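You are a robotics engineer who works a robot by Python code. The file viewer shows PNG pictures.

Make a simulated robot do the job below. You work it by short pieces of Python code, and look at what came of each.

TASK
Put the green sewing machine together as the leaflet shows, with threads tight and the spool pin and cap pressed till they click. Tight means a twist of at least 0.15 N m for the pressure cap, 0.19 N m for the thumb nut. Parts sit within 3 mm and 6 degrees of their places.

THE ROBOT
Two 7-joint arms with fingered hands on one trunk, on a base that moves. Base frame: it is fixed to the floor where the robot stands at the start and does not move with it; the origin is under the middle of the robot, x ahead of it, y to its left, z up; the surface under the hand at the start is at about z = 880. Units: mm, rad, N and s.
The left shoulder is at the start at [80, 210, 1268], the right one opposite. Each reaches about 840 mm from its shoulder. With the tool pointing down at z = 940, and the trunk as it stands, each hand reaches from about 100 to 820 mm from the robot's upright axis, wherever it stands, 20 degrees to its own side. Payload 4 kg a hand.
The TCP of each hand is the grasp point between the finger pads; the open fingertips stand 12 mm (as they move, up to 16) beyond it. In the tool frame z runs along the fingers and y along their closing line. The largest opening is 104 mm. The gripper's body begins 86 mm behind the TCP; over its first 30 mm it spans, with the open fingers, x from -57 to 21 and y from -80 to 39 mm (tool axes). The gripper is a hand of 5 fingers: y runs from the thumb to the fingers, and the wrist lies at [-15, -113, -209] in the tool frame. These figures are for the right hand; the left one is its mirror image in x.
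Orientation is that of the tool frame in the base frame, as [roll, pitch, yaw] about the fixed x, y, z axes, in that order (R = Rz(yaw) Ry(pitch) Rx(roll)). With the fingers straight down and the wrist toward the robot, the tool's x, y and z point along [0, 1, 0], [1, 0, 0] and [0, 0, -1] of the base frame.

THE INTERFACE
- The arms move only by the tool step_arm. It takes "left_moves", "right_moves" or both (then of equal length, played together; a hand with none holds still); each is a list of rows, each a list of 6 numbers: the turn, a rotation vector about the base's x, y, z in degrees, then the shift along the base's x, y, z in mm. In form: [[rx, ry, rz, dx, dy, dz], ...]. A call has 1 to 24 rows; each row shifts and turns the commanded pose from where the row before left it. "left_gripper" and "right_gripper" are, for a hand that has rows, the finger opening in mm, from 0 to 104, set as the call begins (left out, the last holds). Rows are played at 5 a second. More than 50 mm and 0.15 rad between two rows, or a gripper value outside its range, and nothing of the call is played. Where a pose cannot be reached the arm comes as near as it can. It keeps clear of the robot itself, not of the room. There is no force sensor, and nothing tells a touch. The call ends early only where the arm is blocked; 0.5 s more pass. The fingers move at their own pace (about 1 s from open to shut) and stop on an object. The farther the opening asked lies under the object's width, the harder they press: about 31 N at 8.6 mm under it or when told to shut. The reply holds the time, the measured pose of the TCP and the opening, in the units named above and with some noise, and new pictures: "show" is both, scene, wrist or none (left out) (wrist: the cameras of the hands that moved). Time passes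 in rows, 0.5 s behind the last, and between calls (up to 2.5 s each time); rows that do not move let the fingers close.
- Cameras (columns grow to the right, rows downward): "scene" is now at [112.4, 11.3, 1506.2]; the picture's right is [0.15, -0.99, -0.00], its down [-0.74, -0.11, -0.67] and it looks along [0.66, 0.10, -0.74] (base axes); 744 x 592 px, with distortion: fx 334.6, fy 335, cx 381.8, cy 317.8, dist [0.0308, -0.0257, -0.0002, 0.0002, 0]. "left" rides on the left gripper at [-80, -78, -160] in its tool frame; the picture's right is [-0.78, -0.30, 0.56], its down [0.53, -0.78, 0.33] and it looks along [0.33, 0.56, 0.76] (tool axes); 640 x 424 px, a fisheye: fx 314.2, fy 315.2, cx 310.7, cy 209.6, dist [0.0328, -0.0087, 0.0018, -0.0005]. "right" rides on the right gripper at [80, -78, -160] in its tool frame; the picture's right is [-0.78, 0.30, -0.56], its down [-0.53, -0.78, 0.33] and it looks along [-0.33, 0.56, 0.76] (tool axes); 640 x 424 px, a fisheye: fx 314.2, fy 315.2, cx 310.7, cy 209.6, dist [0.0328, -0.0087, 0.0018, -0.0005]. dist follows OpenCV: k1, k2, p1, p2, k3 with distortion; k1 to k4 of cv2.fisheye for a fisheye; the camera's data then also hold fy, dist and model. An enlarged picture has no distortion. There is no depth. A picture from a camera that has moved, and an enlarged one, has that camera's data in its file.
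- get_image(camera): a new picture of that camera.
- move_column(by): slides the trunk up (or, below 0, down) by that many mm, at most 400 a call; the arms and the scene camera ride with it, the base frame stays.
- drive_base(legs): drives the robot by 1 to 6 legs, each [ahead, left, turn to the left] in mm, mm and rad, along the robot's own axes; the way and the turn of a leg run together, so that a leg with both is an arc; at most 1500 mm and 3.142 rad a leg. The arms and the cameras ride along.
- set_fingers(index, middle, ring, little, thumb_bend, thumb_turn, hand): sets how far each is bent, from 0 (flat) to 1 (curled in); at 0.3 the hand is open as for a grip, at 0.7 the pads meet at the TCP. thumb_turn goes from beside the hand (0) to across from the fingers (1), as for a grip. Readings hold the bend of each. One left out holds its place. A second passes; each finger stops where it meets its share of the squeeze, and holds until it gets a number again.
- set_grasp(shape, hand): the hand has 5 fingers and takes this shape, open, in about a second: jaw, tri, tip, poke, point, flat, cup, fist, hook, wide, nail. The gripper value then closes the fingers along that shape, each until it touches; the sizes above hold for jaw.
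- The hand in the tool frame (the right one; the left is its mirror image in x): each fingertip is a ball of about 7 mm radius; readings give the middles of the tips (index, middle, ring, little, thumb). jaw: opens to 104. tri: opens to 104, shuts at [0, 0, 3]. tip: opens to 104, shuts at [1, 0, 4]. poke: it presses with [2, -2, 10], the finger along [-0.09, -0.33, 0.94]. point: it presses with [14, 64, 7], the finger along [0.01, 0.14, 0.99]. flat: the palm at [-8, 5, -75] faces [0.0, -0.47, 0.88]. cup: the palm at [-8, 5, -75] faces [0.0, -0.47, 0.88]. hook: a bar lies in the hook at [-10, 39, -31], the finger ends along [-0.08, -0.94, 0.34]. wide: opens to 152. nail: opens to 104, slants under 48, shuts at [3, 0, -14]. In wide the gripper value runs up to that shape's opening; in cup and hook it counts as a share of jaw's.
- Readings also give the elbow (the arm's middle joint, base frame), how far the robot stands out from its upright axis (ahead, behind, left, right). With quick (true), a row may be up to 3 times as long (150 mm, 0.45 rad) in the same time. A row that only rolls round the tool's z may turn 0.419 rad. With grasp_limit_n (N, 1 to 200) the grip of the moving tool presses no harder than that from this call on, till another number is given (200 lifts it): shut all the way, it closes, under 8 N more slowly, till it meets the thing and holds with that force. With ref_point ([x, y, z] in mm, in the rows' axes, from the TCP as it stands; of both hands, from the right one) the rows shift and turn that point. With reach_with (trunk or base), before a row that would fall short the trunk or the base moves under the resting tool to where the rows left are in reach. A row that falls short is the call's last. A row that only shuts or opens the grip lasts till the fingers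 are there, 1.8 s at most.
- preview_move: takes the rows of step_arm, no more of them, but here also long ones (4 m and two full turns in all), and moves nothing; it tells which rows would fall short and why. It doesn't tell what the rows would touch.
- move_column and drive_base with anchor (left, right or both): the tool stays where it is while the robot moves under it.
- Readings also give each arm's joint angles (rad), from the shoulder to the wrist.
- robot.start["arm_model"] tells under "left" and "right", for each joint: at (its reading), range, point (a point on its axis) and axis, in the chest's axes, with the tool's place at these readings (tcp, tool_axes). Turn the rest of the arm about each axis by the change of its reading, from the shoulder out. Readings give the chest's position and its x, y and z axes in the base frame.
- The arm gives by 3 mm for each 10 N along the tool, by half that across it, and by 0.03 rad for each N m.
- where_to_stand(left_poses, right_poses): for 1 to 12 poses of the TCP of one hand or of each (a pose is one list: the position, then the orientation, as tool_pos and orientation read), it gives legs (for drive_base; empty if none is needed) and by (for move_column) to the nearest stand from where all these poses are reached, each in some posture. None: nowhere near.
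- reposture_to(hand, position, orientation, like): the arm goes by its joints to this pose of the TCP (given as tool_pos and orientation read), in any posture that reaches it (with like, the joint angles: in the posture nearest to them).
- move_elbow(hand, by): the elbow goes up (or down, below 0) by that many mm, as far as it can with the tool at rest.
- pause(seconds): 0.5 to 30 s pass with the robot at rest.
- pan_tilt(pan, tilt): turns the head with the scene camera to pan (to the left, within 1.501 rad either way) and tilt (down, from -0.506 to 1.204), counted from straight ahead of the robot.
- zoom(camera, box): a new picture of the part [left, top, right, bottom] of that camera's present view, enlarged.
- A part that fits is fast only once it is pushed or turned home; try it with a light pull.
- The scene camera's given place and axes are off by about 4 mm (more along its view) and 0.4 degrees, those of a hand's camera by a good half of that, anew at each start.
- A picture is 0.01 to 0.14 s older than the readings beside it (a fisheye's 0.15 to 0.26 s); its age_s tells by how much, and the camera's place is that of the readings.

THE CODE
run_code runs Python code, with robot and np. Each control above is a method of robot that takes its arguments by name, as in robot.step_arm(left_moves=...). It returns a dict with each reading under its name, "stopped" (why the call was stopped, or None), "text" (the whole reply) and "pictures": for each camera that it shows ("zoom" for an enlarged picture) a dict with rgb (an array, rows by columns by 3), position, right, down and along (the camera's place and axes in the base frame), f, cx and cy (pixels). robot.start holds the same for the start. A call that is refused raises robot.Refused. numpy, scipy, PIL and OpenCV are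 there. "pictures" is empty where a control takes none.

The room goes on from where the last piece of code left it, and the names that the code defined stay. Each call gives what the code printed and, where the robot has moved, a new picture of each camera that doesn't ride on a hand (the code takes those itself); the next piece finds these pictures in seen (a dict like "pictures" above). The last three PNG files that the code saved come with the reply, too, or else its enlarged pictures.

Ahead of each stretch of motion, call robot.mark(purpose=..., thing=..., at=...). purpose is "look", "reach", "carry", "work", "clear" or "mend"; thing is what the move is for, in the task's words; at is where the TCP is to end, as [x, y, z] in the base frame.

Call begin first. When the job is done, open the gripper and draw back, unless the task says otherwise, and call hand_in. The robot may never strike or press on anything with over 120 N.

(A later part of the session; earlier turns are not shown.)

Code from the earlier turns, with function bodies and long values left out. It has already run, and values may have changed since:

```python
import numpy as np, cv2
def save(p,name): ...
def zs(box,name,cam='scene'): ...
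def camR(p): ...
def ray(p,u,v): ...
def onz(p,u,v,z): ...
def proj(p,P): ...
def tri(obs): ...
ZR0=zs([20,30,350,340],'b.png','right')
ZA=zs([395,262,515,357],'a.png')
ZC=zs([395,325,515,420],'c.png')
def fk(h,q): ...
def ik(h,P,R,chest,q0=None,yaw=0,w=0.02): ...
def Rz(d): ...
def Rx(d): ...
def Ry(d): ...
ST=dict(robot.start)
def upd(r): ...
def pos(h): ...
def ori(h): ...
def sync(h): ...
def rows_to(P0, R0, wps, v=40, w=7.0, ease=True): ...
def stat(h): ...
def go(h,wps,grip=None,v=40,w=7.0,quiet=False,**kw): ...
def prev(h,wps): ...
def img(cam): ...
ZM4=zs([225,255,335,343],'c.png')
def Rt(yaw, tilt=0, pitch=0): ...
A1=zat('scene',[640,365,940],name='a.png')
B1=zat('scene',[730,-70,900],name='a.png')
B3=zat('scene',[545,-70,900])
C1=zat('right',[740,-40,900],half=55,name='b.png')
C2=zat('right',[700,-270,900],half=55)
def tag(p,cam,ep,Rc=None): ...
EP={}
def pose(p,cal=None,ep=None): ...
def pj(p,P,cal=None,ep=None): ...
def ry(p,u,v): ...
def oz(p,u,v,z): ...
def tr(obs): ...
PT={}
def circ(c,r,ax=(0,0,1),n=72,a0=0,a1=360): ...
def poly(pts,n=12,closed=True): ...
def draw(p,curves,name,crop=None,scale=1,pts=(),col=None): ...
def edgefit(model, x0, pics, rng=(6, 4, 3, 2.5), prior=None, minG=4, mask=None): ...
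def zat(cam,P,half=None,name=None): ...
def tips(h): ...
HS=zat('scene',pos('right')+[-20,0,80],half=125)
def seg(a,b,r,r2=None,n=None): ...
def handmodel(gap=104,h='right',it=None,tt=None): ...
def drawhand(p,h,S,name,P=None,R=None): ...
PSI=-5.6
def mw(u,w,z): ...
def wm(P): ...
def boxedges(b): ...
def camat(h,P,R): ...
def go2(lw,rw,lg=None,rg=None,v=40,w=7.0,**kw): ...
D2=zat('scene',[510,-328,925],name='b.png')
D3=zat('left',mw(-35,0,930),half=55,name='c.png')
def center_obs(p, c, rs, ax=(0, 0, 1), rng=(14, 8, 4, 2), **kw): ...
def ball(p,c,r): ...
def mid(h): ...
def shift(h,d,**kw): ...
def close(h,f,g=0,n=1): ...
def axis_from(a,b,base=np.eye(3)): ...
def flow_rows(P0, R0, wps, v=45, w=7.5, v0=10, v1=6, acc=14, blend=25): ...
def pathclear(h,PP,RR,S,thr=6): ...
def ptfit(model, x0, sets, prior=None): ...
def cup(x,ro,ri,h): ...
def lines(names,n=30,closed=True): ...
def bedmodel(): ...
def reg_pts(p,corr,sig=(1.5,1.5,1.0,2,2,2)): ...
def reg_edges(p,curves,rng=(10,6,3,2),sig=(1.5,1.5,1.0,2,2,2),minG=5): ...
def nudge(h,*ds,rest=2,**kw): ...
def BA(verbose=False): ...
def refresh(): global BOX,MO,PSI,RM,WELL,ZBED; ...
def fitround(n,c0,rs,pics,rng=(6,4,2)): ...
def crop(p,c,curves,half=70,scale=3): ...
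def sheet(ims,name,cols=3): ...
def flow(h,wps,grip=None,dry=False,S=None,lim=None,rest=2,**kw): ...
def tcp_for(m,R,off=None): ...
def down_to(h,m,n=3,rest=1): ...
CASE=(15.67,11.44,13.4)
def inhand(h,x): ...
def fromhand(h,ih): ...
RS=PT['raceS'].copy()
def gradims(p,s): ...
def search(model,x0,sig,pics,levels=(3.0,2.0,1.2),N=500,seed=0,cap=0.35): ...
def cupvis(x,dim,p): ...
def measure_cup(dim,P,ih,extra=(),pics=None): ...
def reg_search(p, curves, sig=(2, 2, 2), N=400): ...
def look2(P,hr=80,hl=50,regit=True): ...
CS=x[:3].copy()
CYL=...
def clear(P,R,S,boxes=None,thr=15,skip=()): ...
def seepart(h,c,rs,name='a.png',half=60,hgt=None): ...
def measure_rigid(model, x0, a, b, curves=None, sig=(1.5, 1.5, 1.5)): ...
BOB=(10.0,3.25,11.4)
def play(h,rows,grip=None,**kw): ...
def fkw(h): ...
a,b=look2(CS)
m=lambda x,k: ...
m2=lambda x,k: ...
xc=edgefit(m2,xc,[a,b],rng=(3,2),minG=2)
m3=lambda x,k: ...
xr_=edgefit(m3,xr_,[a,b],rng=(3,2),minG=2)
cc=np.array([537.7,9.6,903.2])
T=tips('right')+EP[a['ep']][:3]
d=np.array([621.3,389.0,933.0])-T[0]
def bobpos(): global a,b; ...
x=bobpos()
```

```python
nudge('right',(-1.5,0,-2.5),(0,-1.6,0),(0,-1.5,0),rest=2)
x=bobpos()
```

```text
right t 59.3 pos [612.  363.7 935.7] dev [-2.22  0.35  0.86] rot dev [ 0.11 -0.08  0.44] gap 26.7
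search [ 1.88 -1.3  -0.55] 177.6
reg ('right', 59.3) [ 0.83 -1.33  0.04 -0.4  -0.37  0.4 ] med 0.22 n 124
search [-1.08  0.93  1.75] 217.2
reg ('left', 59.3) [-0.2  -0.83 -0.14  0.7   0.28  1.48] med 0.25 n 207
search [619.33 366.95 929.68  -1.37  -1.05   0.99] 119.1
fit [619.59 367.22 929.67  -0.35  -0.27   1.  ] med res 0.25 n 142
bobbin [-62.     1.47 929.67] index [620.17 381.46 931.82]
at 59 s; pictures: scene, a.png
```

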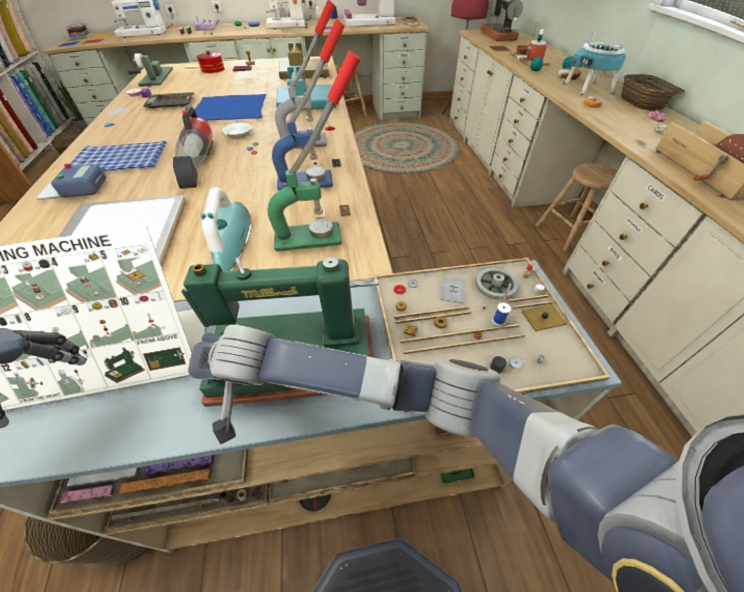

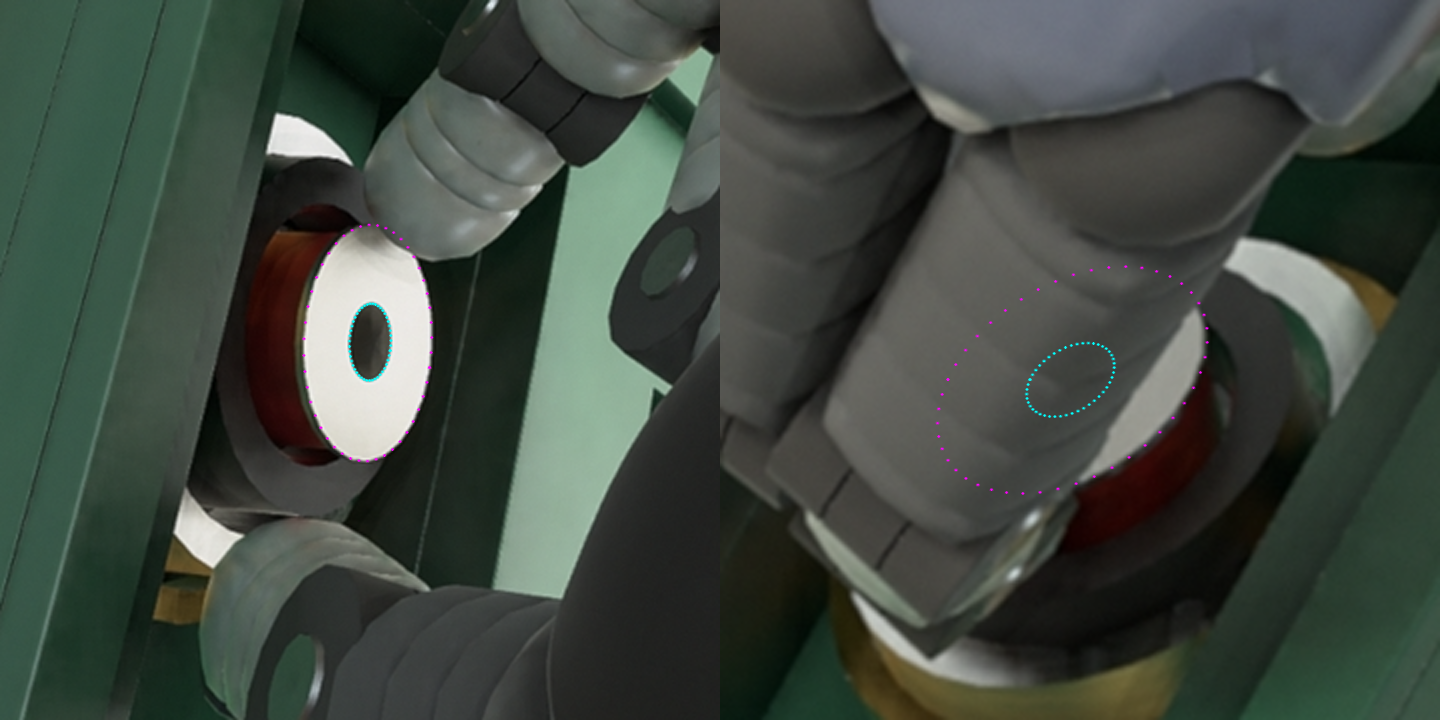

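```python
nudge('right',(1.0,-1.6,0),(0,0,0),(0,1.5,3),(-4,0,10),(-10,0,12),rest=2)
x=bobpos()
xc=search(m2,[*CS,0,0],[1,1,0.5,1,1],[a,b]); xc=edgefit(m2,xc,[a,b],rng=(3,2),minG=2); print('case',wm(xc[:3]))
sheet([crop(p,[672,-6,895],[],half=hf,scale=s) for p,hf,s in((C1,80,4),(B1,64,5),(ZA,64,5))],'b.png',3)
for p in (C1,B1,ZA): print(pj(p,[672,-6,895]))
```

```text
right t 61.1 pos [601.8 362.  961.8] dev [ 0.58 -1.25  1.96] rot dev [ 0.08 -0.01  0.3 ] gap 26.7
search [ 0.05  1.21 -1.06] 254.1
reg ('right', 61.1) [ 0.3   0.72 -1.08 -1.43  0.7   3.31] med 0.31 n 220
search [-0.18  0.24 -0.06] 245.0
reg ('left', 61.1) [-0.23 -0.66 -0.12  1.7   0.01  1.09] med 0.25 n 243
search [620.07 365.39 929.22  -0.19  -0.66   0.99] 156.6
fit [620.65 365.41 929.37  -0.09  -0.02   1.01] med res 0.16 n 180
bobbin [-60.78  -0.24 929.37] index [609.48 381.78 956.77]
search [620.56 366.37 923.98   1.28   1.22] 118.1
fit [620.54 366.14 924.26   0.09   0.35] med res 0.23 n 145
case [-60.95   0.48 924.26]
[[107.56 443.81]]
[[254.03 432.44]]
[[167.22 334.14]]
at 61 s; pictures: scene, a.png, b.png
```

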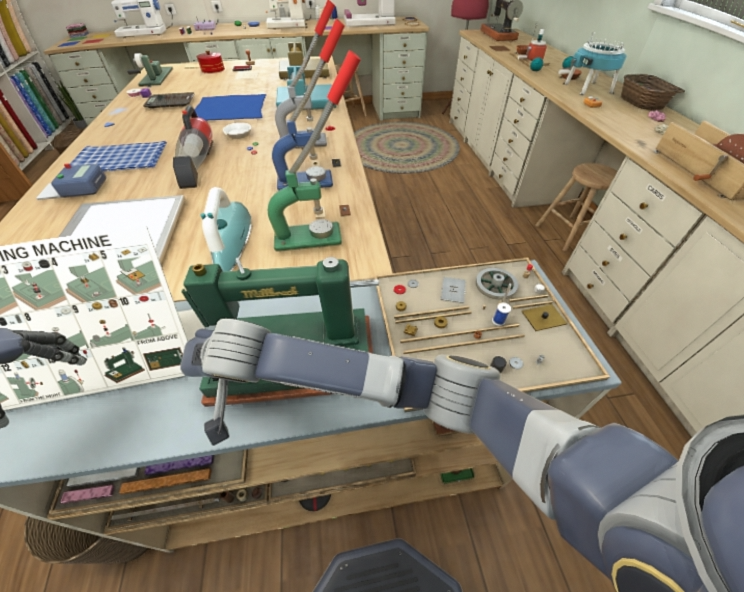

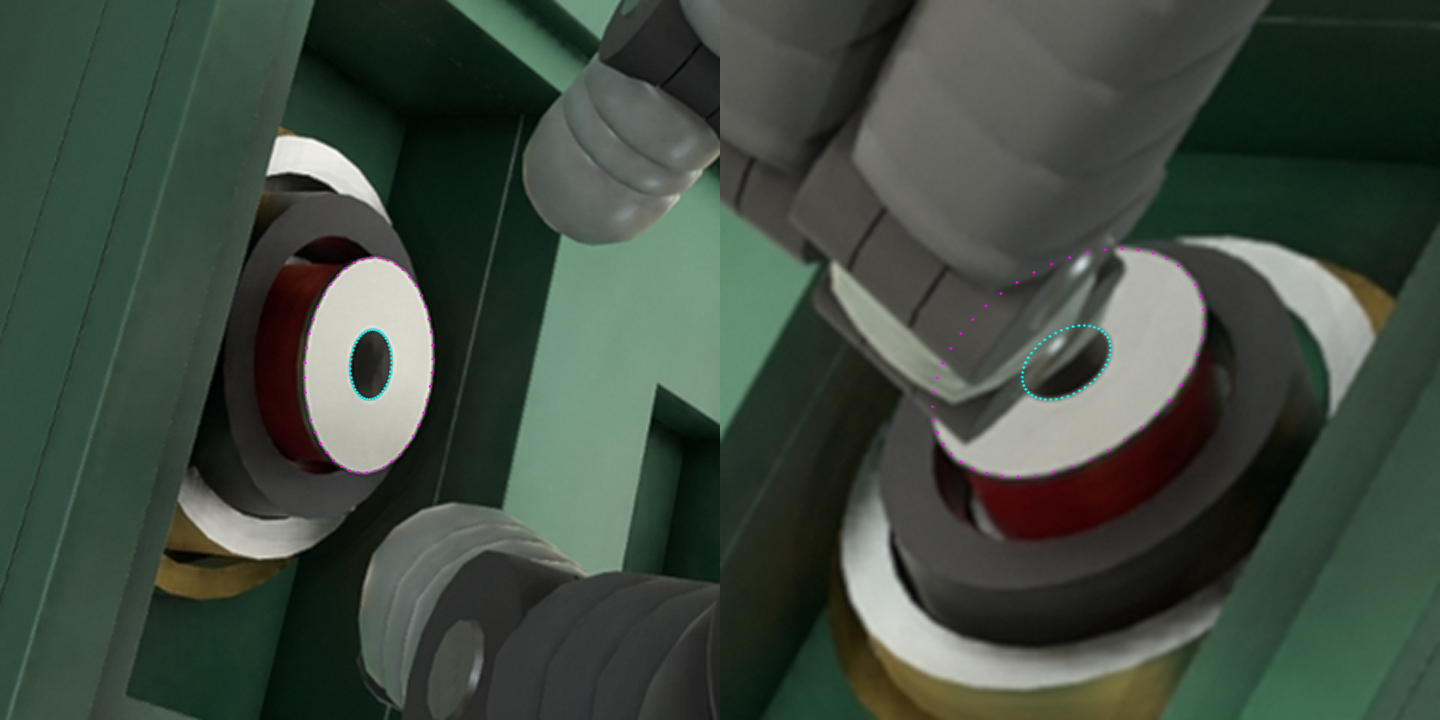

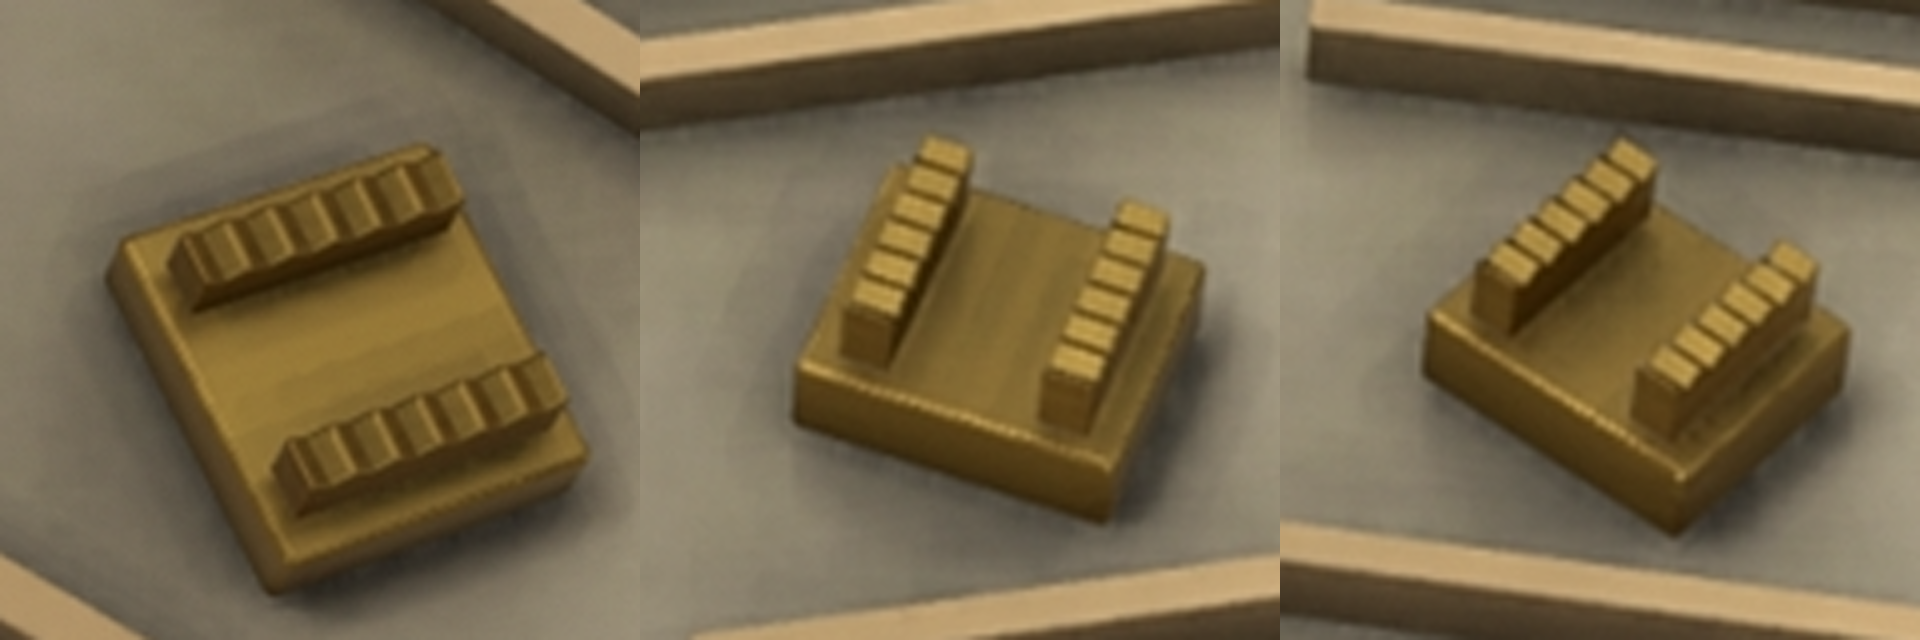

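```python
def c1(u,v): return (C1,27+(u+.5)/4-.5,363+(v+.5)/4-.5)
def b1(u,v): return (B1,190+(u-640+.5)/5-.5,368+(v+.5)/5-.5)
def za(u,v): return (ZA,103+(u-1280+.5)/5-.5,270+(v+.5)/5-.5)
D={}
for n,o in dict(NL=[c1(124,240),b1(800,365),za(1430,315)],NR=[c1(287,560),b1(1112,467),za(1683,476)],FR=[c1(590,458),b1(1205,265),za(1851,328)],FL=[c1(432,143),b1(895,163)],bNL=[c1(104,280),b1(794,422),za(1423,372)],bNR=[c1(272,598),b1(1108,525),za(1673,538)],
 rLo=[c1(168,272),b1(841,355),za(1472,315)],rLi=[c1(191,313),b1(885,368),za(1508,337)],rRi=[c1(273,470),b1(1040,417),za(1632,415)],rRo=[c1(296,515),b1(1087,433),za(1670,440)],tLfar=[c1(440,148),b1(928,135),za(1625,138)],tRfar=[c1(543,352),b1(1125,200),za(1783,241)]).items():
    D[n],e=tr(o); print(n,D[n],e)
dc=np.mean([D[k] for k in('NL','NR','FR','FL')],0); d=D['FR']+D['FL']-D['NR']-D['NL']; e=D['NL']+D['FL']-D['NR']-D['FR']
dyaw=(np.degrees(np.arctan2(d[1],d[0]))+np.degrees(np.arctan2(-e[0],e[1])))/2; print(dc,dyaw,np.linalg.norm(d)/2,np.linalg.norm(e)/2)
for n in D: print(n,(D[n]-dc)@Rz(dyaw))
print('pocket',[wm(PT[n]) for n in('pkFL','pkBR')],'floor',wm(tr([(D3,169,323),(ZM4,341,212),(A1,378,206)])[0]))
NPc={}
for n,o in dict(a=[(ZA,424,227),(B1,442,251),(C1,530,428)],b=[(ZA,556,275),(B1,581,269),(C2,52,62)],c=[(ZA,622,158),(B1,591,133),(ZR0,498,261)],d=[(ZA,496,113),(B1,459,117),(ZR0,473,230)],s1=[(ZA,513,167),(B1,497,169)],s2=[(ZA,538,214),(B1,540,212)]).items():
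    NPc[n]=np.mean([oz(p,u,v,892.0) for p,u,v in o],0); print(n,NPc[n],*tr(o))
print([np.linalg.norm(NPc[i]-NPc[j]) for i,j in('ab','bc','cd','da')])
```

```text
NL [669.59   7.56 896.44] [0.02, 0.05, 0.08]
NR [655.04 -13.1  896.94] [0.06, 0.03, 0.04]
FR [672.49 -25.38 896.81] [0.14, 0.08, 0.1]
FL [687.51  -4.71 896.12] [0.09, 0.09]
bNL [668.99   7.65 890.13] [0.21, 0.16, 0.1]
bNR [654.82 -13.28 889.78] [0.21, 0.02, 0.23]
rLo [668.94   4.28 897.53] [0.35, 0.26, 0.09]
rLi [667.09   1.38 897.52] [0.19, 0.18, 0.01]
rRi [659.93  -8.83 897.91] [0.17, 0.11, 0.06]
rRo [657.86 -11.87 897.83] [0.01, 0.02, 0.01]
tLfar [684.09  -5.94 903.59] [0.21, 0.07, 0.24]
tRfar [674.75 -19.06 903.63] [0.07, 0.04, 0.1]
[671.16  -8.91 896.58] -35.175021910825336 21.528788026973732 25.420570596143865
NL [-10.77  12.56  -0.13]
NR [-10.76 -12.71   0.36]
FR [ 10.58 -12.7    0.23]
FL [10.95 12.85 -0.46]
bNL [-11.31  12.28  -6.44]
bNR [-10.84 -12.99  -6.79]
rLo [-9.41  9.5   0.96]
rLi [-9.25  6.07  0.95]
rRi [-9.22 -6.41  1.33]
rRo [ -9.17 -10.08   1.25]
tLfar [8.86 9.88 7.01]
tRfar [ 8.79 -6.23  7.05]
pocket [array([-11.31,  13.4 , 931.59]), array([ 11.35, -13.43, 931.57])] floor [ -6.8    1.06 941.93]
a [ 750.71 -108.18  892.  ] [ 751.72 -108.5   890.78] [0.19, 0.25, 0.27]
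b [ 729.5  -160.91  892.  ] [ 727.96 -160.21  893.95] [0.17, 0.15, 0.09]
c [ 804.44 -193.25  892.  ] [ 801.33 -192.21  895.09] [0.22, 0.81, 0.9]
d [ 825.45 -139.91  892.  ] [ 821.19 -138.9   896.07] [0.65, 1.29, 1.51]
s1 [ 792.46 -146.43  892.  ] [ 792.23 -146.35  892.22] [0.01, 0.01]
s2 [ 764.53 -155.62  892.  ] [ 762.47 -154.82  894.11] [0.18, 0.18]
[np.float64(56.8321592878291), np.float64(81.6217026805626), np.float64(57.32614106110244), np.float64(81.19599753337853)]
at 61 s; pictures: none, as the robot has not moved
```

```python
K1=zat('left',pos('right')+ori('right')@[-15,0,-45],half=75,name='a.png')
K2=zat('right',pos('right')+ori('right')@[-10,10,-35],half=90,name='b.png')
for k in (K1,K2): print(k['ep'] in EP)
drawhand(K1,'right',handmodel(26),'a.png'); drawhand(K2,'right',handmodel(26),'b.png'); drawhand(D2,'right',handmodel(52),'c.png')
print(ST['right_fingertips'],ST['right_bend'])
```

```text
True
True
[[0.7, 20.4, 4.1], [-9.1, -3.2, -46.9], [-24.7, -6.5, -55.8], [-36.5, -8.4, -61.5], [-0.5, -21.3, 3.1]] [0.59, 0.93, 0.95, 0.96, 0.59, 1.0]
at 61 s; pictures: a.png, b.png, c.png
```

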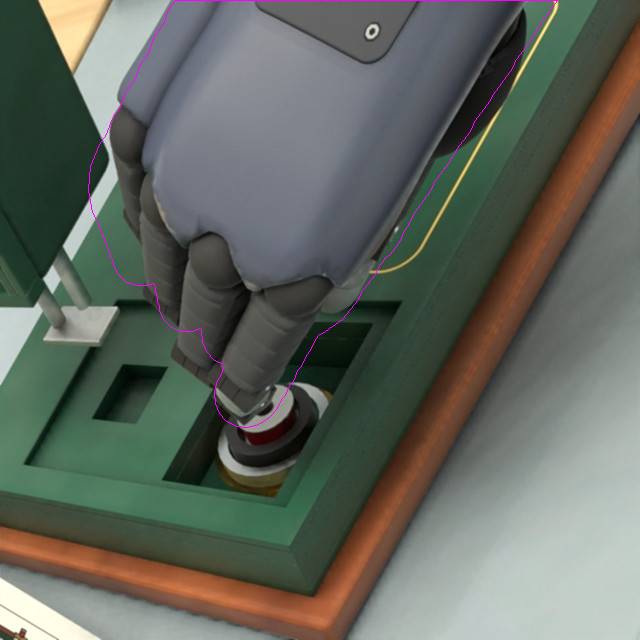

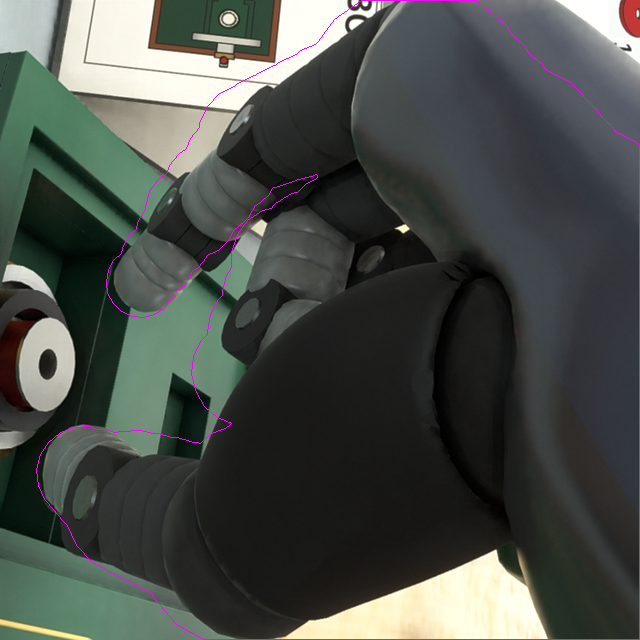

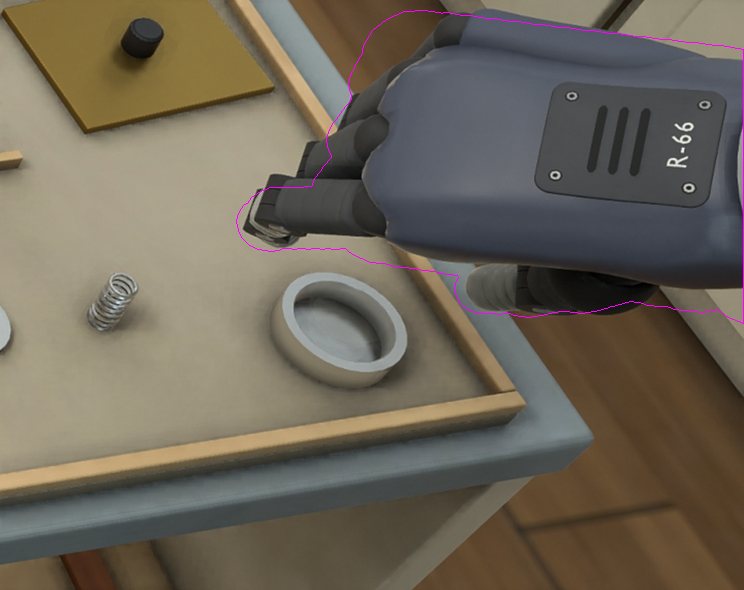

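```python
def trtool(obs,h='right'):
    A=np.zeros((3,3));bb=np.zeros(3);rs=[]
    for p,u,v in obs:
        o,d=ry(p,u,v); P,R=p['tool'][h]; o=R.T@(o-P); d=R.T@d; M=np.eye(3)-np.outer(d,d);A+=M;bb+=M@o;rs.append((o,d))
    X=np.linalg.solve(A,bb); return X,[round(float(np.linalg.norm(np.cross(X-o,d))),1) for o,d in rs]
for n,o in dict(iM=[(K1,295,300),(D2,378,213)],mM=[(K1,213,262),(D2,374,136)],rM=[(K1,162,195),(D2,410,78)],lM=[(K1,133,128),(D2,458,32)],iP=[(K1,245,393),(K2,260,145)],iD=[(K2,190,225),(K1,255,410)],mP=[(K1,198,355),(D2,315,160),(K2,290,195)],rP=[(K1,163,300),(D2,358,112)],mD=[(K2,262,325),(HS,328,355)],rD=[(K2,385,260),(K1,163,300)],tIP=[(K2,108,505),(K1,372,255)],camb=[(HS,325,158),(zat('scene',pos('right')+ori('right')@[80,-78,-160],name='c.png'),372,296)]).items(): print(n,*trtool(o))
```

```text
iM [  5.59  21.53 -57.25] [1.6, 1.6]
mM [-15.72  30.02 -66.99] [0.8, 0.8]
rM [-35.91  25.61 -72.81] [0.0, 0.0]
lM [-53.61  16.16 -75.03] [0.1, 0.1]
iP [  5.41  37.52 -30.62] [0.9, 0.9]
iD [ 4.27 29.65 -8.45] [3.0, 3.0]
mP [-12.83  34.99 -27.66] [1.0, 4.3, 5.3]
rP [-39.85  21.02 -16.68] [1.5, 1.5]
mD [ -7.05   3.51 -32.64] [2.0, 2.0]
rD [-29.69  30.55 -33.77] [2.2, 2.2]
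tIP [  3.25 -27.49 -11.37] [2.6, 2.6]
camb [  80.52  -81.61 -169.86] [1.2, 1.2]
at 61 s; pictures: c.png
```

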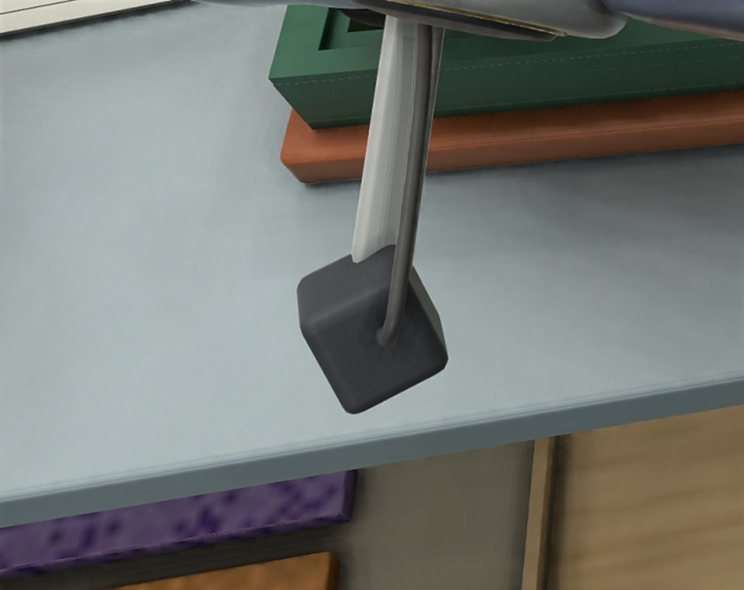

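```python
def onx(p,u,v,xx,h='right'):
    o,d=ry(p,u,v); P,R=p['tool'][h]; o=R.T@(o-P); d=R.T@d; return o+d*(xx-o[0])/d[0],d
for n,(u,v,xx) in dict(iM=(295,300,10),mM=(213,262,-11),rM=(162,195,-30),lM=(133,128,-48),mP=(198,355,-11),rP=(163,300,-28),lP=(138,225,-44)).items(): print(n,*onx(K1,u,v,xx))
for n,(u,v,xx) in dict(iPpin=(240,120,14),iDpin=(168,203,10),mDpin=(246,312,-1),rpin=(370,260,-18),tIPpin=(85,497,12)).items(): print(n,*onx(K2,u,v,xx))
def handmodel(gap=104,h='right',it=None,tt=None):
    S=[]
    for x,y,z in ((-45,12,-77),(-29,20,-73),(-11,24,-71),(9,22,-68)): S.append(seg([x,y,z],[x*0.75-3,-42,-108],13,17))
    S.append(seg([-15,-62,-128],[-15,-113,-209],38))
    for M_,P_,D_,t in (([-11,28,-68],[-11,27,-29],[-9,3,-31],[-9,-3,-47]),([-30,24,-72],[-28,21,-35],[-26,-1,-39],[-25,-6.5,-55]),([-48,15,-78],[-44,13,-45],[-40,-5,-47],[-36,-9,-61])):
        S+= [seg(M_,P_,10),seg(P_,D_,10,9),seg(D_,t,9,8)]
    it=np.array(it if it is not None else [1,gap/2+7,4.]); tt=np.array(tt if tt is not None else [0,-gap/2-7.5,2.5])
    k=np.clip(gap/104,0,1)
    pip=np.array([6,33+17*k,-31-5*k]); dip=it+(pip-it)*0.42+[0,2,0]
    S+=[seg([10,27,-66],pip,10),seg(pip,dip,10,9),seg(dip,it,9,7)]
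    tb=np.array([2,-32,-85.]); tm=np.array([1,-32-15*k,-48]); tip_=tt+(tm-tt)*0.33+[0,-1,0]
    S+=[seg(tb,tm,17,13),seg(tm,tip_,10,12),seg(tip_,tt,11,7.5)]
    S+=[seg([82,-82,-168],[83,-84,-171],22),seg([80,-87,-172],[10,-110,-185],11)]
    S=np.vstack(S)
    if h=='left': S[:,0]*=-1
    return S
drawhand(K1,'right',handmodel(26),'a.png'); drawhand(K2,'right',handmodel(26),'b.png'); drawhand(D2,'right',handmodel(52),'c.png')
for tilt in (-50,-55,-58,-62):
    R=Rt(90+PSI,tilt); print(tilt,clear(tcp_for(mw(0,0,931.6+11.5),R),R,handmodel(17),thr=9),'\n   ',clear(tcp_for(mw(0,0,931.6+8),R),R,handmodel(17),thr=9))
    R=Rt(90+dyaw,tilt); print('   pick',clear(tcp_for([dc[0],dc[1],901.5],R),R,handmodel(30),thr=12,skip=['dog']), (tcp_for([dc[0],dc[1],901.5],R)+R@[82,-82,-168]))
```

```text
iM [ 10.   28.2 -68.1] [-0.22 -0.47  0.86]
mM [-11.    36.   -77.83] [-0.3  -0.45  0.84]
rM [-30.    33.1  -86.04] [-0.36 -0.46  0.81]
lM [-48.    22.52 -85.48] [-0.41 -0.48  0.78]
mP [-11.    38.85 -37.01] [-0.27 -0.39  0.88]
rP [-28.    34.35 -44.18] [-0.32 -0.41  0.86]
lP [-44.    26.05 -55.39] [-0.37 -0.43  0.82]
iPpin [ 14.    33.   -37.77] [-0.38  0.62  0.68]
iDpin [ 10.    26.87 -14.07] [-0.37  0.54  0.75]
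mDpin [ -1.     4.12 -32.9 ] [-0.48  0.47  0.74]
rpin [-18.    22.68 -40.29] [-0.54  0.54  0.64]
tIPpin [ 12.   -33.04 -25.12] [-0.44  0.28  0.85]
-50 {'head': (-10.8, [-45, 13, -58]), 'rail': (1.3, [-46, 14, -64]), 'foot': (2.7, [-9, 9, -30]), 'bars': (-1.8, [-42, 7, -45]), 'recB': (3.8, [1, 15, 4])} 
    {'head': (-9.7, [-46, 14, -64]), 'rail': (1.3, [-46, 14, -64]), 'foot': (2.6, [-9, 9, -30]), 'bars': (-1.8, [-42, 7, -45]), 'recB': (0.3, [1, 15, 4])}
   pick {'d2': (10.3, [1, 22, 4]), 'd3': (3.7, [0, -25, -5]), 'rimL': (10.4, [4, 33, -18])} [473.89  30.41 949.15]
-55 {'head': (-7.6, [-45, 13, -58]), 'rail': (1.9, [-45, 13, -58]), 'foot': (5.1, [-9, 9, -30]), 'bars': (3.4, [-42, 7, -45]), 'recB': (3.8, [1, 15, 4])} 
    {'head': (-5.0, [-45, 13, -58]), 'rail': (2.2, [-45, 13, -58]), 'foot': (5.1, [-9, 9, -30]), 'bars': (3.4, [-42, 7, -45]), 'bedL': (7.8, [4, 29, -17]), 'recB': (0.3, [1, 15, 4])}
   pick {'d2': (10.3, [1, 22, 4]), 'd3': (3.0, [0, -25, -5]), 'rimL': (8.8, [4, 33, -18])} [471.07  32.4  932.94]
-58 {'head': (-3.5, [-45, 13, -58]), 'rail': (3.0, [-44, 13, -51]), 'foot': (6.5, [-9, 9, -30]), 'bars': (6.6, [-42, 7, -45]), 'recB': (3.8, [1, 15, 4])} 
    {'head': (-1.6, [-45, 13, -58]), 'rail': (3.7, [-45, 13, -58]), 'foot': (6.6, [-9, 9, -30]), 'bars': (6.6, [-42, 7, -45]), 'bedL': (7.1, [4, 29, -17]), 'recB': (0.3, [1, 15, 4])}
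   pick {'d2': (10.2, [1, 22, 4]), 'd3': (2.5, [0, -25, -5]), 'rimL': (7.4, [5, 35, -25]), 'rimF': (8.5, [82, -82, -168])} [469.94  33.2  923.1 ]
-62 {'head': (-0.0, [-44, 13, -51]), 'rail': (4.7, [-44, 13, -51]), 'foot': (8.2, [-9, 9, -30]), 'bedL': (8.5, [5, 32, -24]), 'recB': (3.8, [1, 15, 4])} 
    {'head': (3.0, [-44, 13, -51]), 'rail': (6.5, [-44, 13, -51]), 'foot': (8.7, [-9, 9, -30]), 'bedL': (5.5, [5, 32, -24]), 'recB': (0.3, [1, 15, 4])}
   pick {'d2': (10.2, [1, 22, 4]), 'd3': (1.9, [0, -25, -5]), 'rimL': (4.1, [82, -82, -168]), 'rimF': (-1.3, [82, -82, -168])} [469.08  33.8  909.88]
at 61 s; pictures: a.png, b.png, c.png
```

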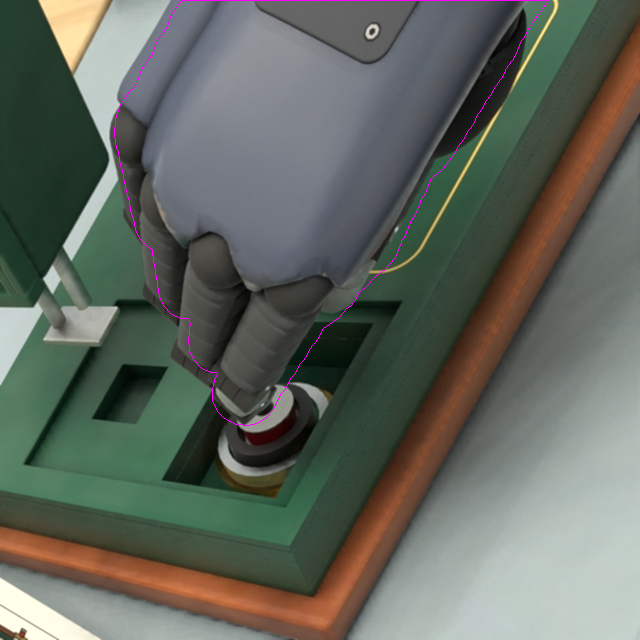

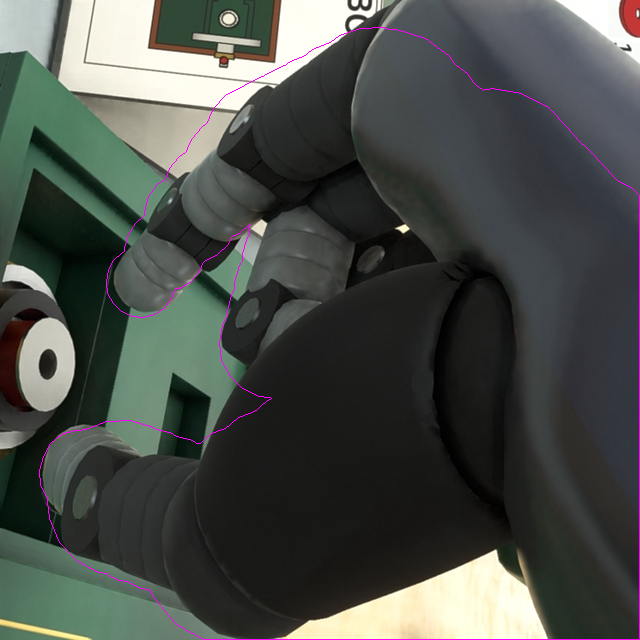

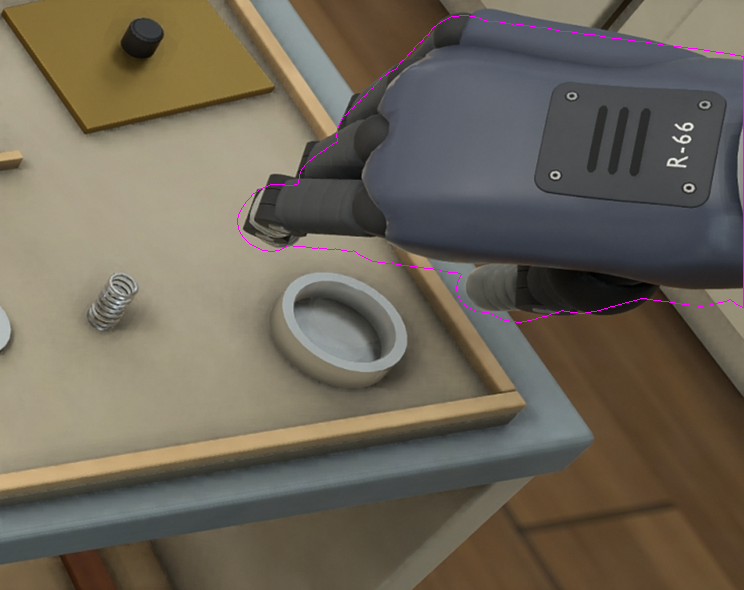

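```python
def handmodel(gap=104,h='right',it=None,tt=None):
    S=[]
    for x,y,z in ((-45,14,-81),(-29,24,-78),(-11,27,-75),(10,25,-69)): S.append(seg([x,y,z],[x*0.78-3,-42,-110],13,18))
    S.append(seg([-15,-62,-128],[-15,-113,-209],38))
    for M_,P_,D_,t in (([-11,32,-73],[-11,32,-32],[-9,4,-33],[-9,-3,-47]),([-30,28,-79],[-28,27,-39],[-26,0,-40],[-25,-6.5,-55]),([-48,18,-81],[-44,19,-50],[-40,-3,-48],[-36,-9,-61])):
        S+= [seg(M_,P_,10),seg(P_,D_,10,9),seg(D_,t,9,8)]
    it=np.array(it if it is not None else [1,gap/2+7,4.]); tt=np.array(tt if tt is not None else [0,-gap/2-7.5,2.5])
    k=np.clip(gap/104,0,1)
    pip=np.array([6,31+19*k,-35]); dip=it+(pip-it)*0.45+[0,2,0]
    S+=[seg([10,27,-66],pip,10),seg(pip,dip,10,9),seg(dip,it,9,7)]
    tb=np.array([2,-32,-85.]); tm=np.array([1,-32-15*k,-48]); tip_=tt+(tm-tt)*0.45+[0,-4,0]
    S+=[seg(tb,tm,17,13),seg(tm,tip_,10,12),seg(tip_,tt,11,7.5)]
    S+=[seg([82,-82,-168],[83,-84,-171],22),seg([80,-87,-172],[10,-110,-185],11)]
    S=np.vstack(S)
    if h=='left': S[:,0]*=-1
    return S
CYL.pop('dog')
Rp=Rt(90+dyaw,-58.5); gd=dc+Rz(dyaw)@[-4,0,0]; gd[2]=900.8; Pp=tcp_for(gd,Rp)
for tilt in (-58.5,-61.5):
    R=Rt(90+PSI,tilt); print(tilt,clear(tcp_for(mw(-4,0,931.6+12.5),R),R,handmodel(17),thr=9),'\n   ',clear(tcp_for(mw(-4,0,931.6+8),R),R,handmodel(17),thr=9))
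print(clear(Pp,Rp,handmodel(32),thr=12))
wp=[([560,330,985],None),([560,130,1000],Rt(60,-45)),(Pp+[-25,10,55],Rp),(Pp+[0,0,28],Rp),(Pp+[0,0,16],Rp)]
flow('right',wp,grip=32,dry=True)
Rq=Rt(90+PSI,-60); prev('right',wp+[(Pp,Rp),(Pp+[0,0,50],Rp),([540,130,1000],Rt(70,-60)),(mw(-70,0,960),Rq),(mw(-4,0,945),Rq)])
```

```text
-58.5 {'head': (-1.4, [-44, 19, -50]), 'rail': (-0.5, [-44, 19, -50]), 'recB': (4.8, [1, 15, 4])} 
    {'head': (2.2, [-44, 18, -56]), 'rail': (2.6, [-44, 19, -50]), 'bedR': (8.8, [0, -28, -20]), 'bedL': (8.4, [4, 28, -20]), 'recB': (0.3, [1, 15, 4])}
-61.5 {'head': (1.6, [-44, 19, -50]), 'rail': (2.1, [-44, 19, -50]), 'recB': (4.8, [1, 15, 4])} 
    {'head': (5.3, [-44, 19, -50]), 'rail': (5.1, [-44, 19, -50]), 'bedR': (7.9, [0, -28, -20]), 'bedL': (7.4, [5, 31, -27]), 'recB': (0.3, [1, 15, 4])}
{'d3': (0.8, [0, -25, -3]), 'rimL': (6.1, [4, 33, -20]), 'rimF': (8.5, [82, -82, -168])}
rows 14 near {}
every row is in reach
every row is in reach
right fingertips at the last pose, as now bent (base frame): [[682.0, 379.0, 944.0], [640.0, 361.0, 977.0], [640.0, 357.0, 995.0], [640.0, 356.0, 1008.0], [677.0, 339.0, 944.0]]
at 61 s; pictures: scene
```

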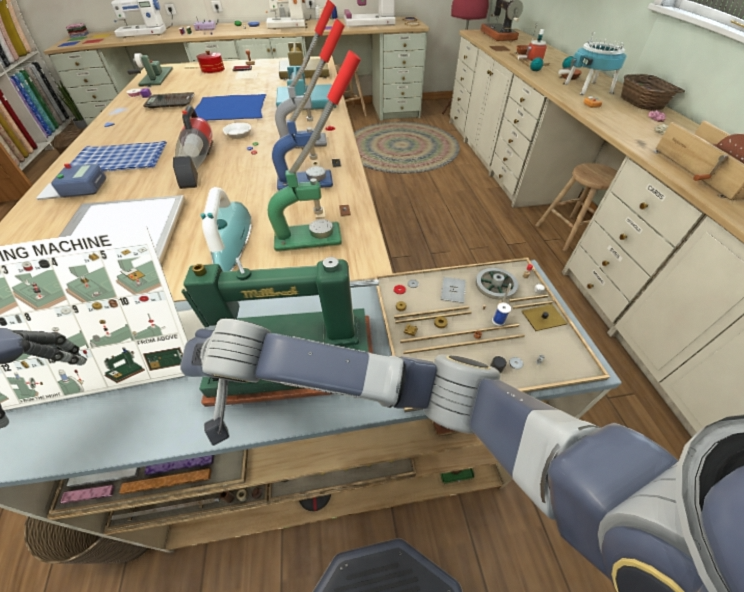

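```python
Rp=Rt(90+dyaw,-59.5); Pp=tcp_for(gd,Rp)
wp=[([560,330,985],None),([560,130,1000],Rt(60,-45)),(Pp+[-25,10,55],Rp),(Pp+[0,0,26],Rp),(Pp+[0,0,14],Rp)]
robot.mark(purpose='reach',thing='feed dog',at=list(Pp))
flow('right',wp,grip=30)
def dogcurves(x,vis='all'):
    # x: base-top centre, yaw, roll, pitch (deg)
    R=Rz(x[3])@Ry(x[5])@Rx(x[4]); f=lambda a,b,n=10:x[:3]+np.linspace(a,b,n)@R.T
    L,W,Hb,Hr=10.85,12.75,6.7,6.6
    out=[f([-L,-W,0],[-L,W,0],14),f([-L,-W,-Hb],[-L,W,-Hb],14),f([-L,W,0],[-L,W,-Hb],5),f([-L,-W,0],[-L,-W,-Hb],5),f([-L,W,0],[L,W,0])]
    for s in (1,-1):
        for y in (6.25,9.85): out.append(f([-9.25,s*y,0.5],[-9.25,s*y,Hr-1],5))
    if vis=='left': out+=[f([-L,W,-Hb],[L,W,-Hb]),f([L,W,0],[L,W,-Hb],5),f([-L,-W,0],[L,-W,0])]
    if vis=='right': out+=[f([-L,-W,0],[L,-W,0])]
    return out
H1=zat('right',dc,half=60); H2=zat('scene',dc,name='b.png')
xd=search(lambda x,k:dogcurves(np.r_[x,0,0],'right'),[*dc,dyaw],[2,2,1.5,1],[H1],N=300)
xd=edgefit(lambda x,k:dogcurves(np.r_[x,0,0],'right'),xd,[H1],rng=(3,2),prior=[3,3,3,3],minG=2)
T=tips('right'); draw(H1,dogcurves(np.r_[xd,0,0],'right')+[ball(H1,T[0],7),ball(H1,T[4],7)],'a.png',pts=T[[0,4]]); print((xd[:3]-mid('right'))@Rz(dyaw), ST['right_elbow'])
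```

```text
rows 14 near {}
right t 64.4 pos [664.6  -6.4 918.4] dev [-1.24 -1.86  1.57] rot dev [-0.1   0.04  0.07] gap 29.5
search [670.36  -7.17 895.4  -34.04] 38.7
fit [668.04  -6.7  895.73 -33.32] med res 0.38 n 55
[  0.18   2.09 -21.31] [232.4, -202.7, 1014.3]
at 64 s; pictures: scene, b.png, a.png
```

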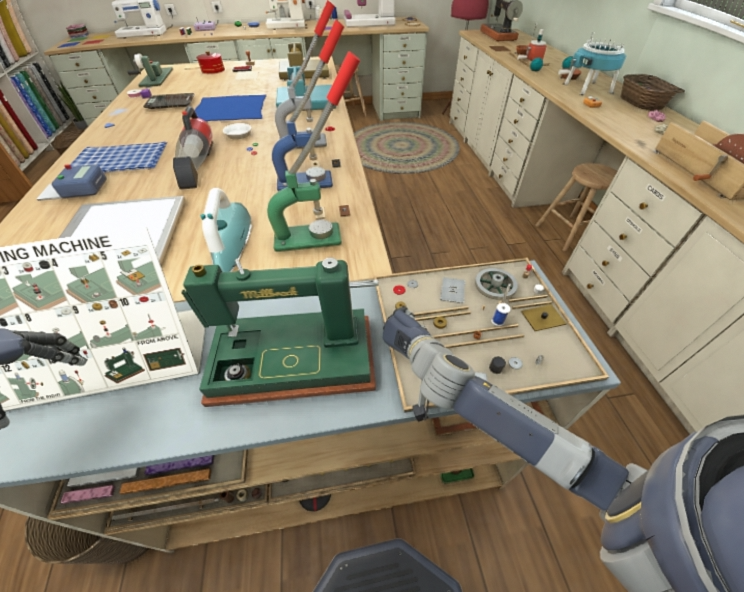

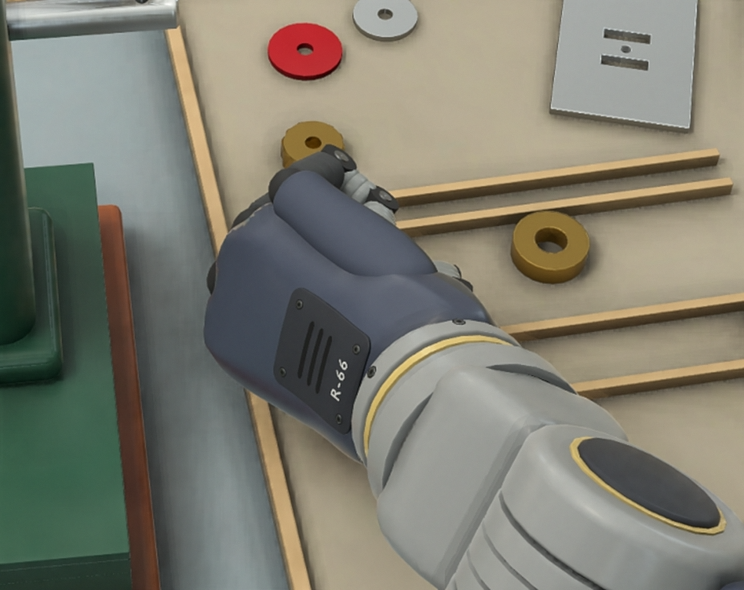

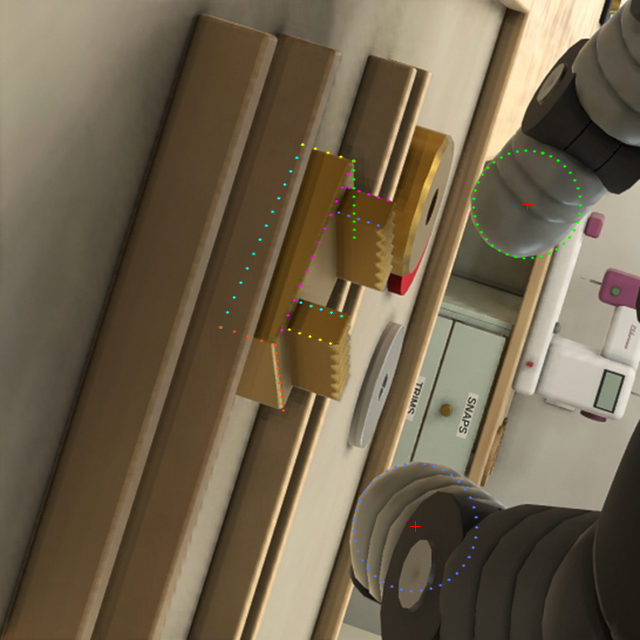

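```python
nudge('right',(1.2,3.0,-8),(0,0,-6),(0,0,-2.3),rest=2)
H1=zat('right',dc,half=60)
xd2=search(lambda x,k:dogcurves(np.r_[x,0,0],'right'),[671.2,-7.3,895.5,-34.5],[0.3,2,1.5,0.5],[H1],N=300)
T=tips('right'); draw(H1,dogcurves(np.r_[xd2,0,0],'right')+[ball(H1,T[0],7),ball(H1,T[4],7)],'a.png',pts=T[[0,4]]); print((xd2[:3]-mid('right'))@Rz(dyaw))
```

```text
right t 65.5 pos [664.9  -3.9 902.7] dev [-2.14 -2.36  2.17] rot dev [-0.1   0.04  0.07] gap 29.5
search [670.87  -7.13 894.79 -34.53] 44.7
[ 3.94  1.15 -6.55]
at 66 s; pictures: scene, a.png
```

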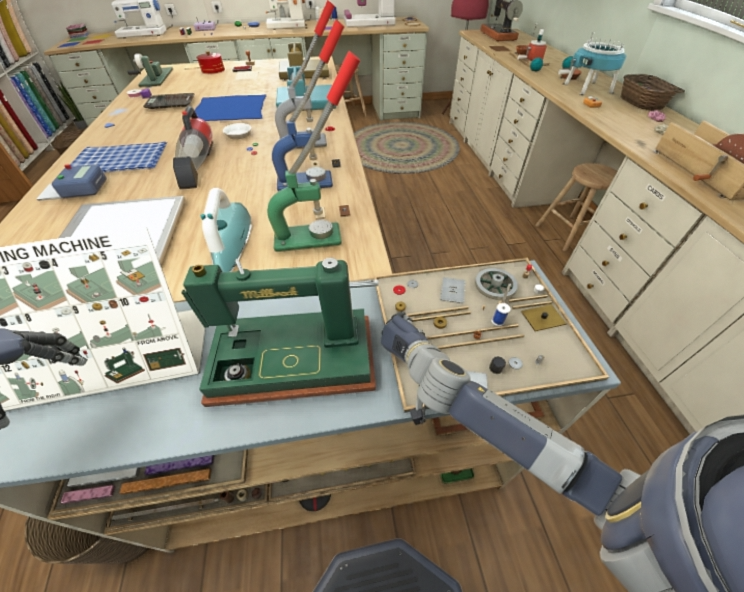

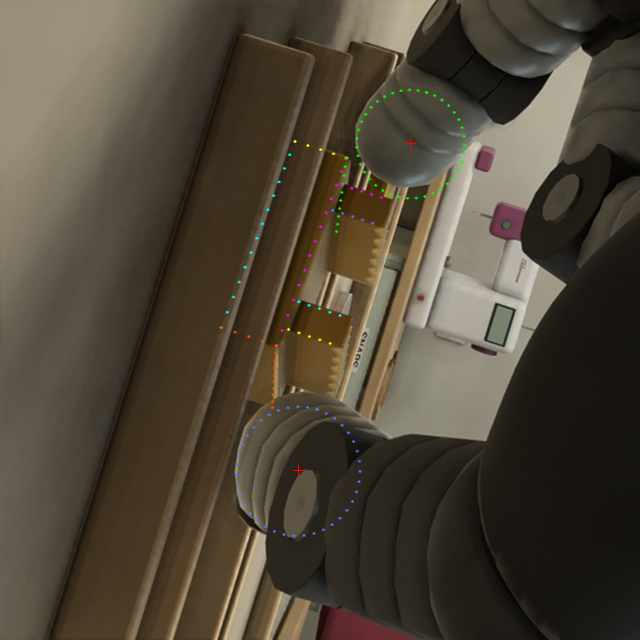

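```python
nudge('right',(0.4,0.5,-2.8),rest=0)
close('right',7)
robot.mark(purpose='carry',thing='feed dog',at=list(mw(-4,0,942)))
nudge('right',(0,0,8),(-3,2,16),rest=2); print(ST['right_fingertips'][0],ST['right_fingertips'][4])
H1=zat('right',mid('right'),half=50)
x0=np.r_[mid('right')+Rz(dyaw)@[4,0,-3.5],dyaw,0,0]
xd=search(lambda x,k:dogcurves(x,'right'),x0,[0.7,1.5,1.5,2,2,3],[H1],N=500)
T=tips('right'); draw(H1,dogcurves(xd,'right')+[ball(H1,T[0],7),ball(H1,T[4],7)],'a.png',pts=T[[0,4]]); print((xd[:3]-mid('right'))@Rz(dyaw))
```

```text
right t 66.0 pos [665.   -1.9 900.5] dev [-2.44 -0.86  2.77] rot dev [-0.1   0.04  0.07] gap 29.5
right t 67.1 pos [665.   -1.8 901.2] dev [-2.44 -0.76  3.47] rot dev [-0.18 -0.12  0.12] gap 21.9
tips [0.4, 14.9, 3.8] [-1.2, -19.3, 3.3] mid [666.41  -5.48 899.76]
right t 68.4 pos [663.3  -0.2 922.3] dev [-1.14 -1.16  0.57] rot dev [-0.11 -0.03  0.06] gap 19.6
[0.1, 14.0, 4.4] [-0.3, -18.2, 2.2]
search [667.75  -4.69 914.48 -34.57  -0.11   3.06] 47.3
[ 3.32  0.99 -6.24]
at 68 s; pictures: scene, a.png
```

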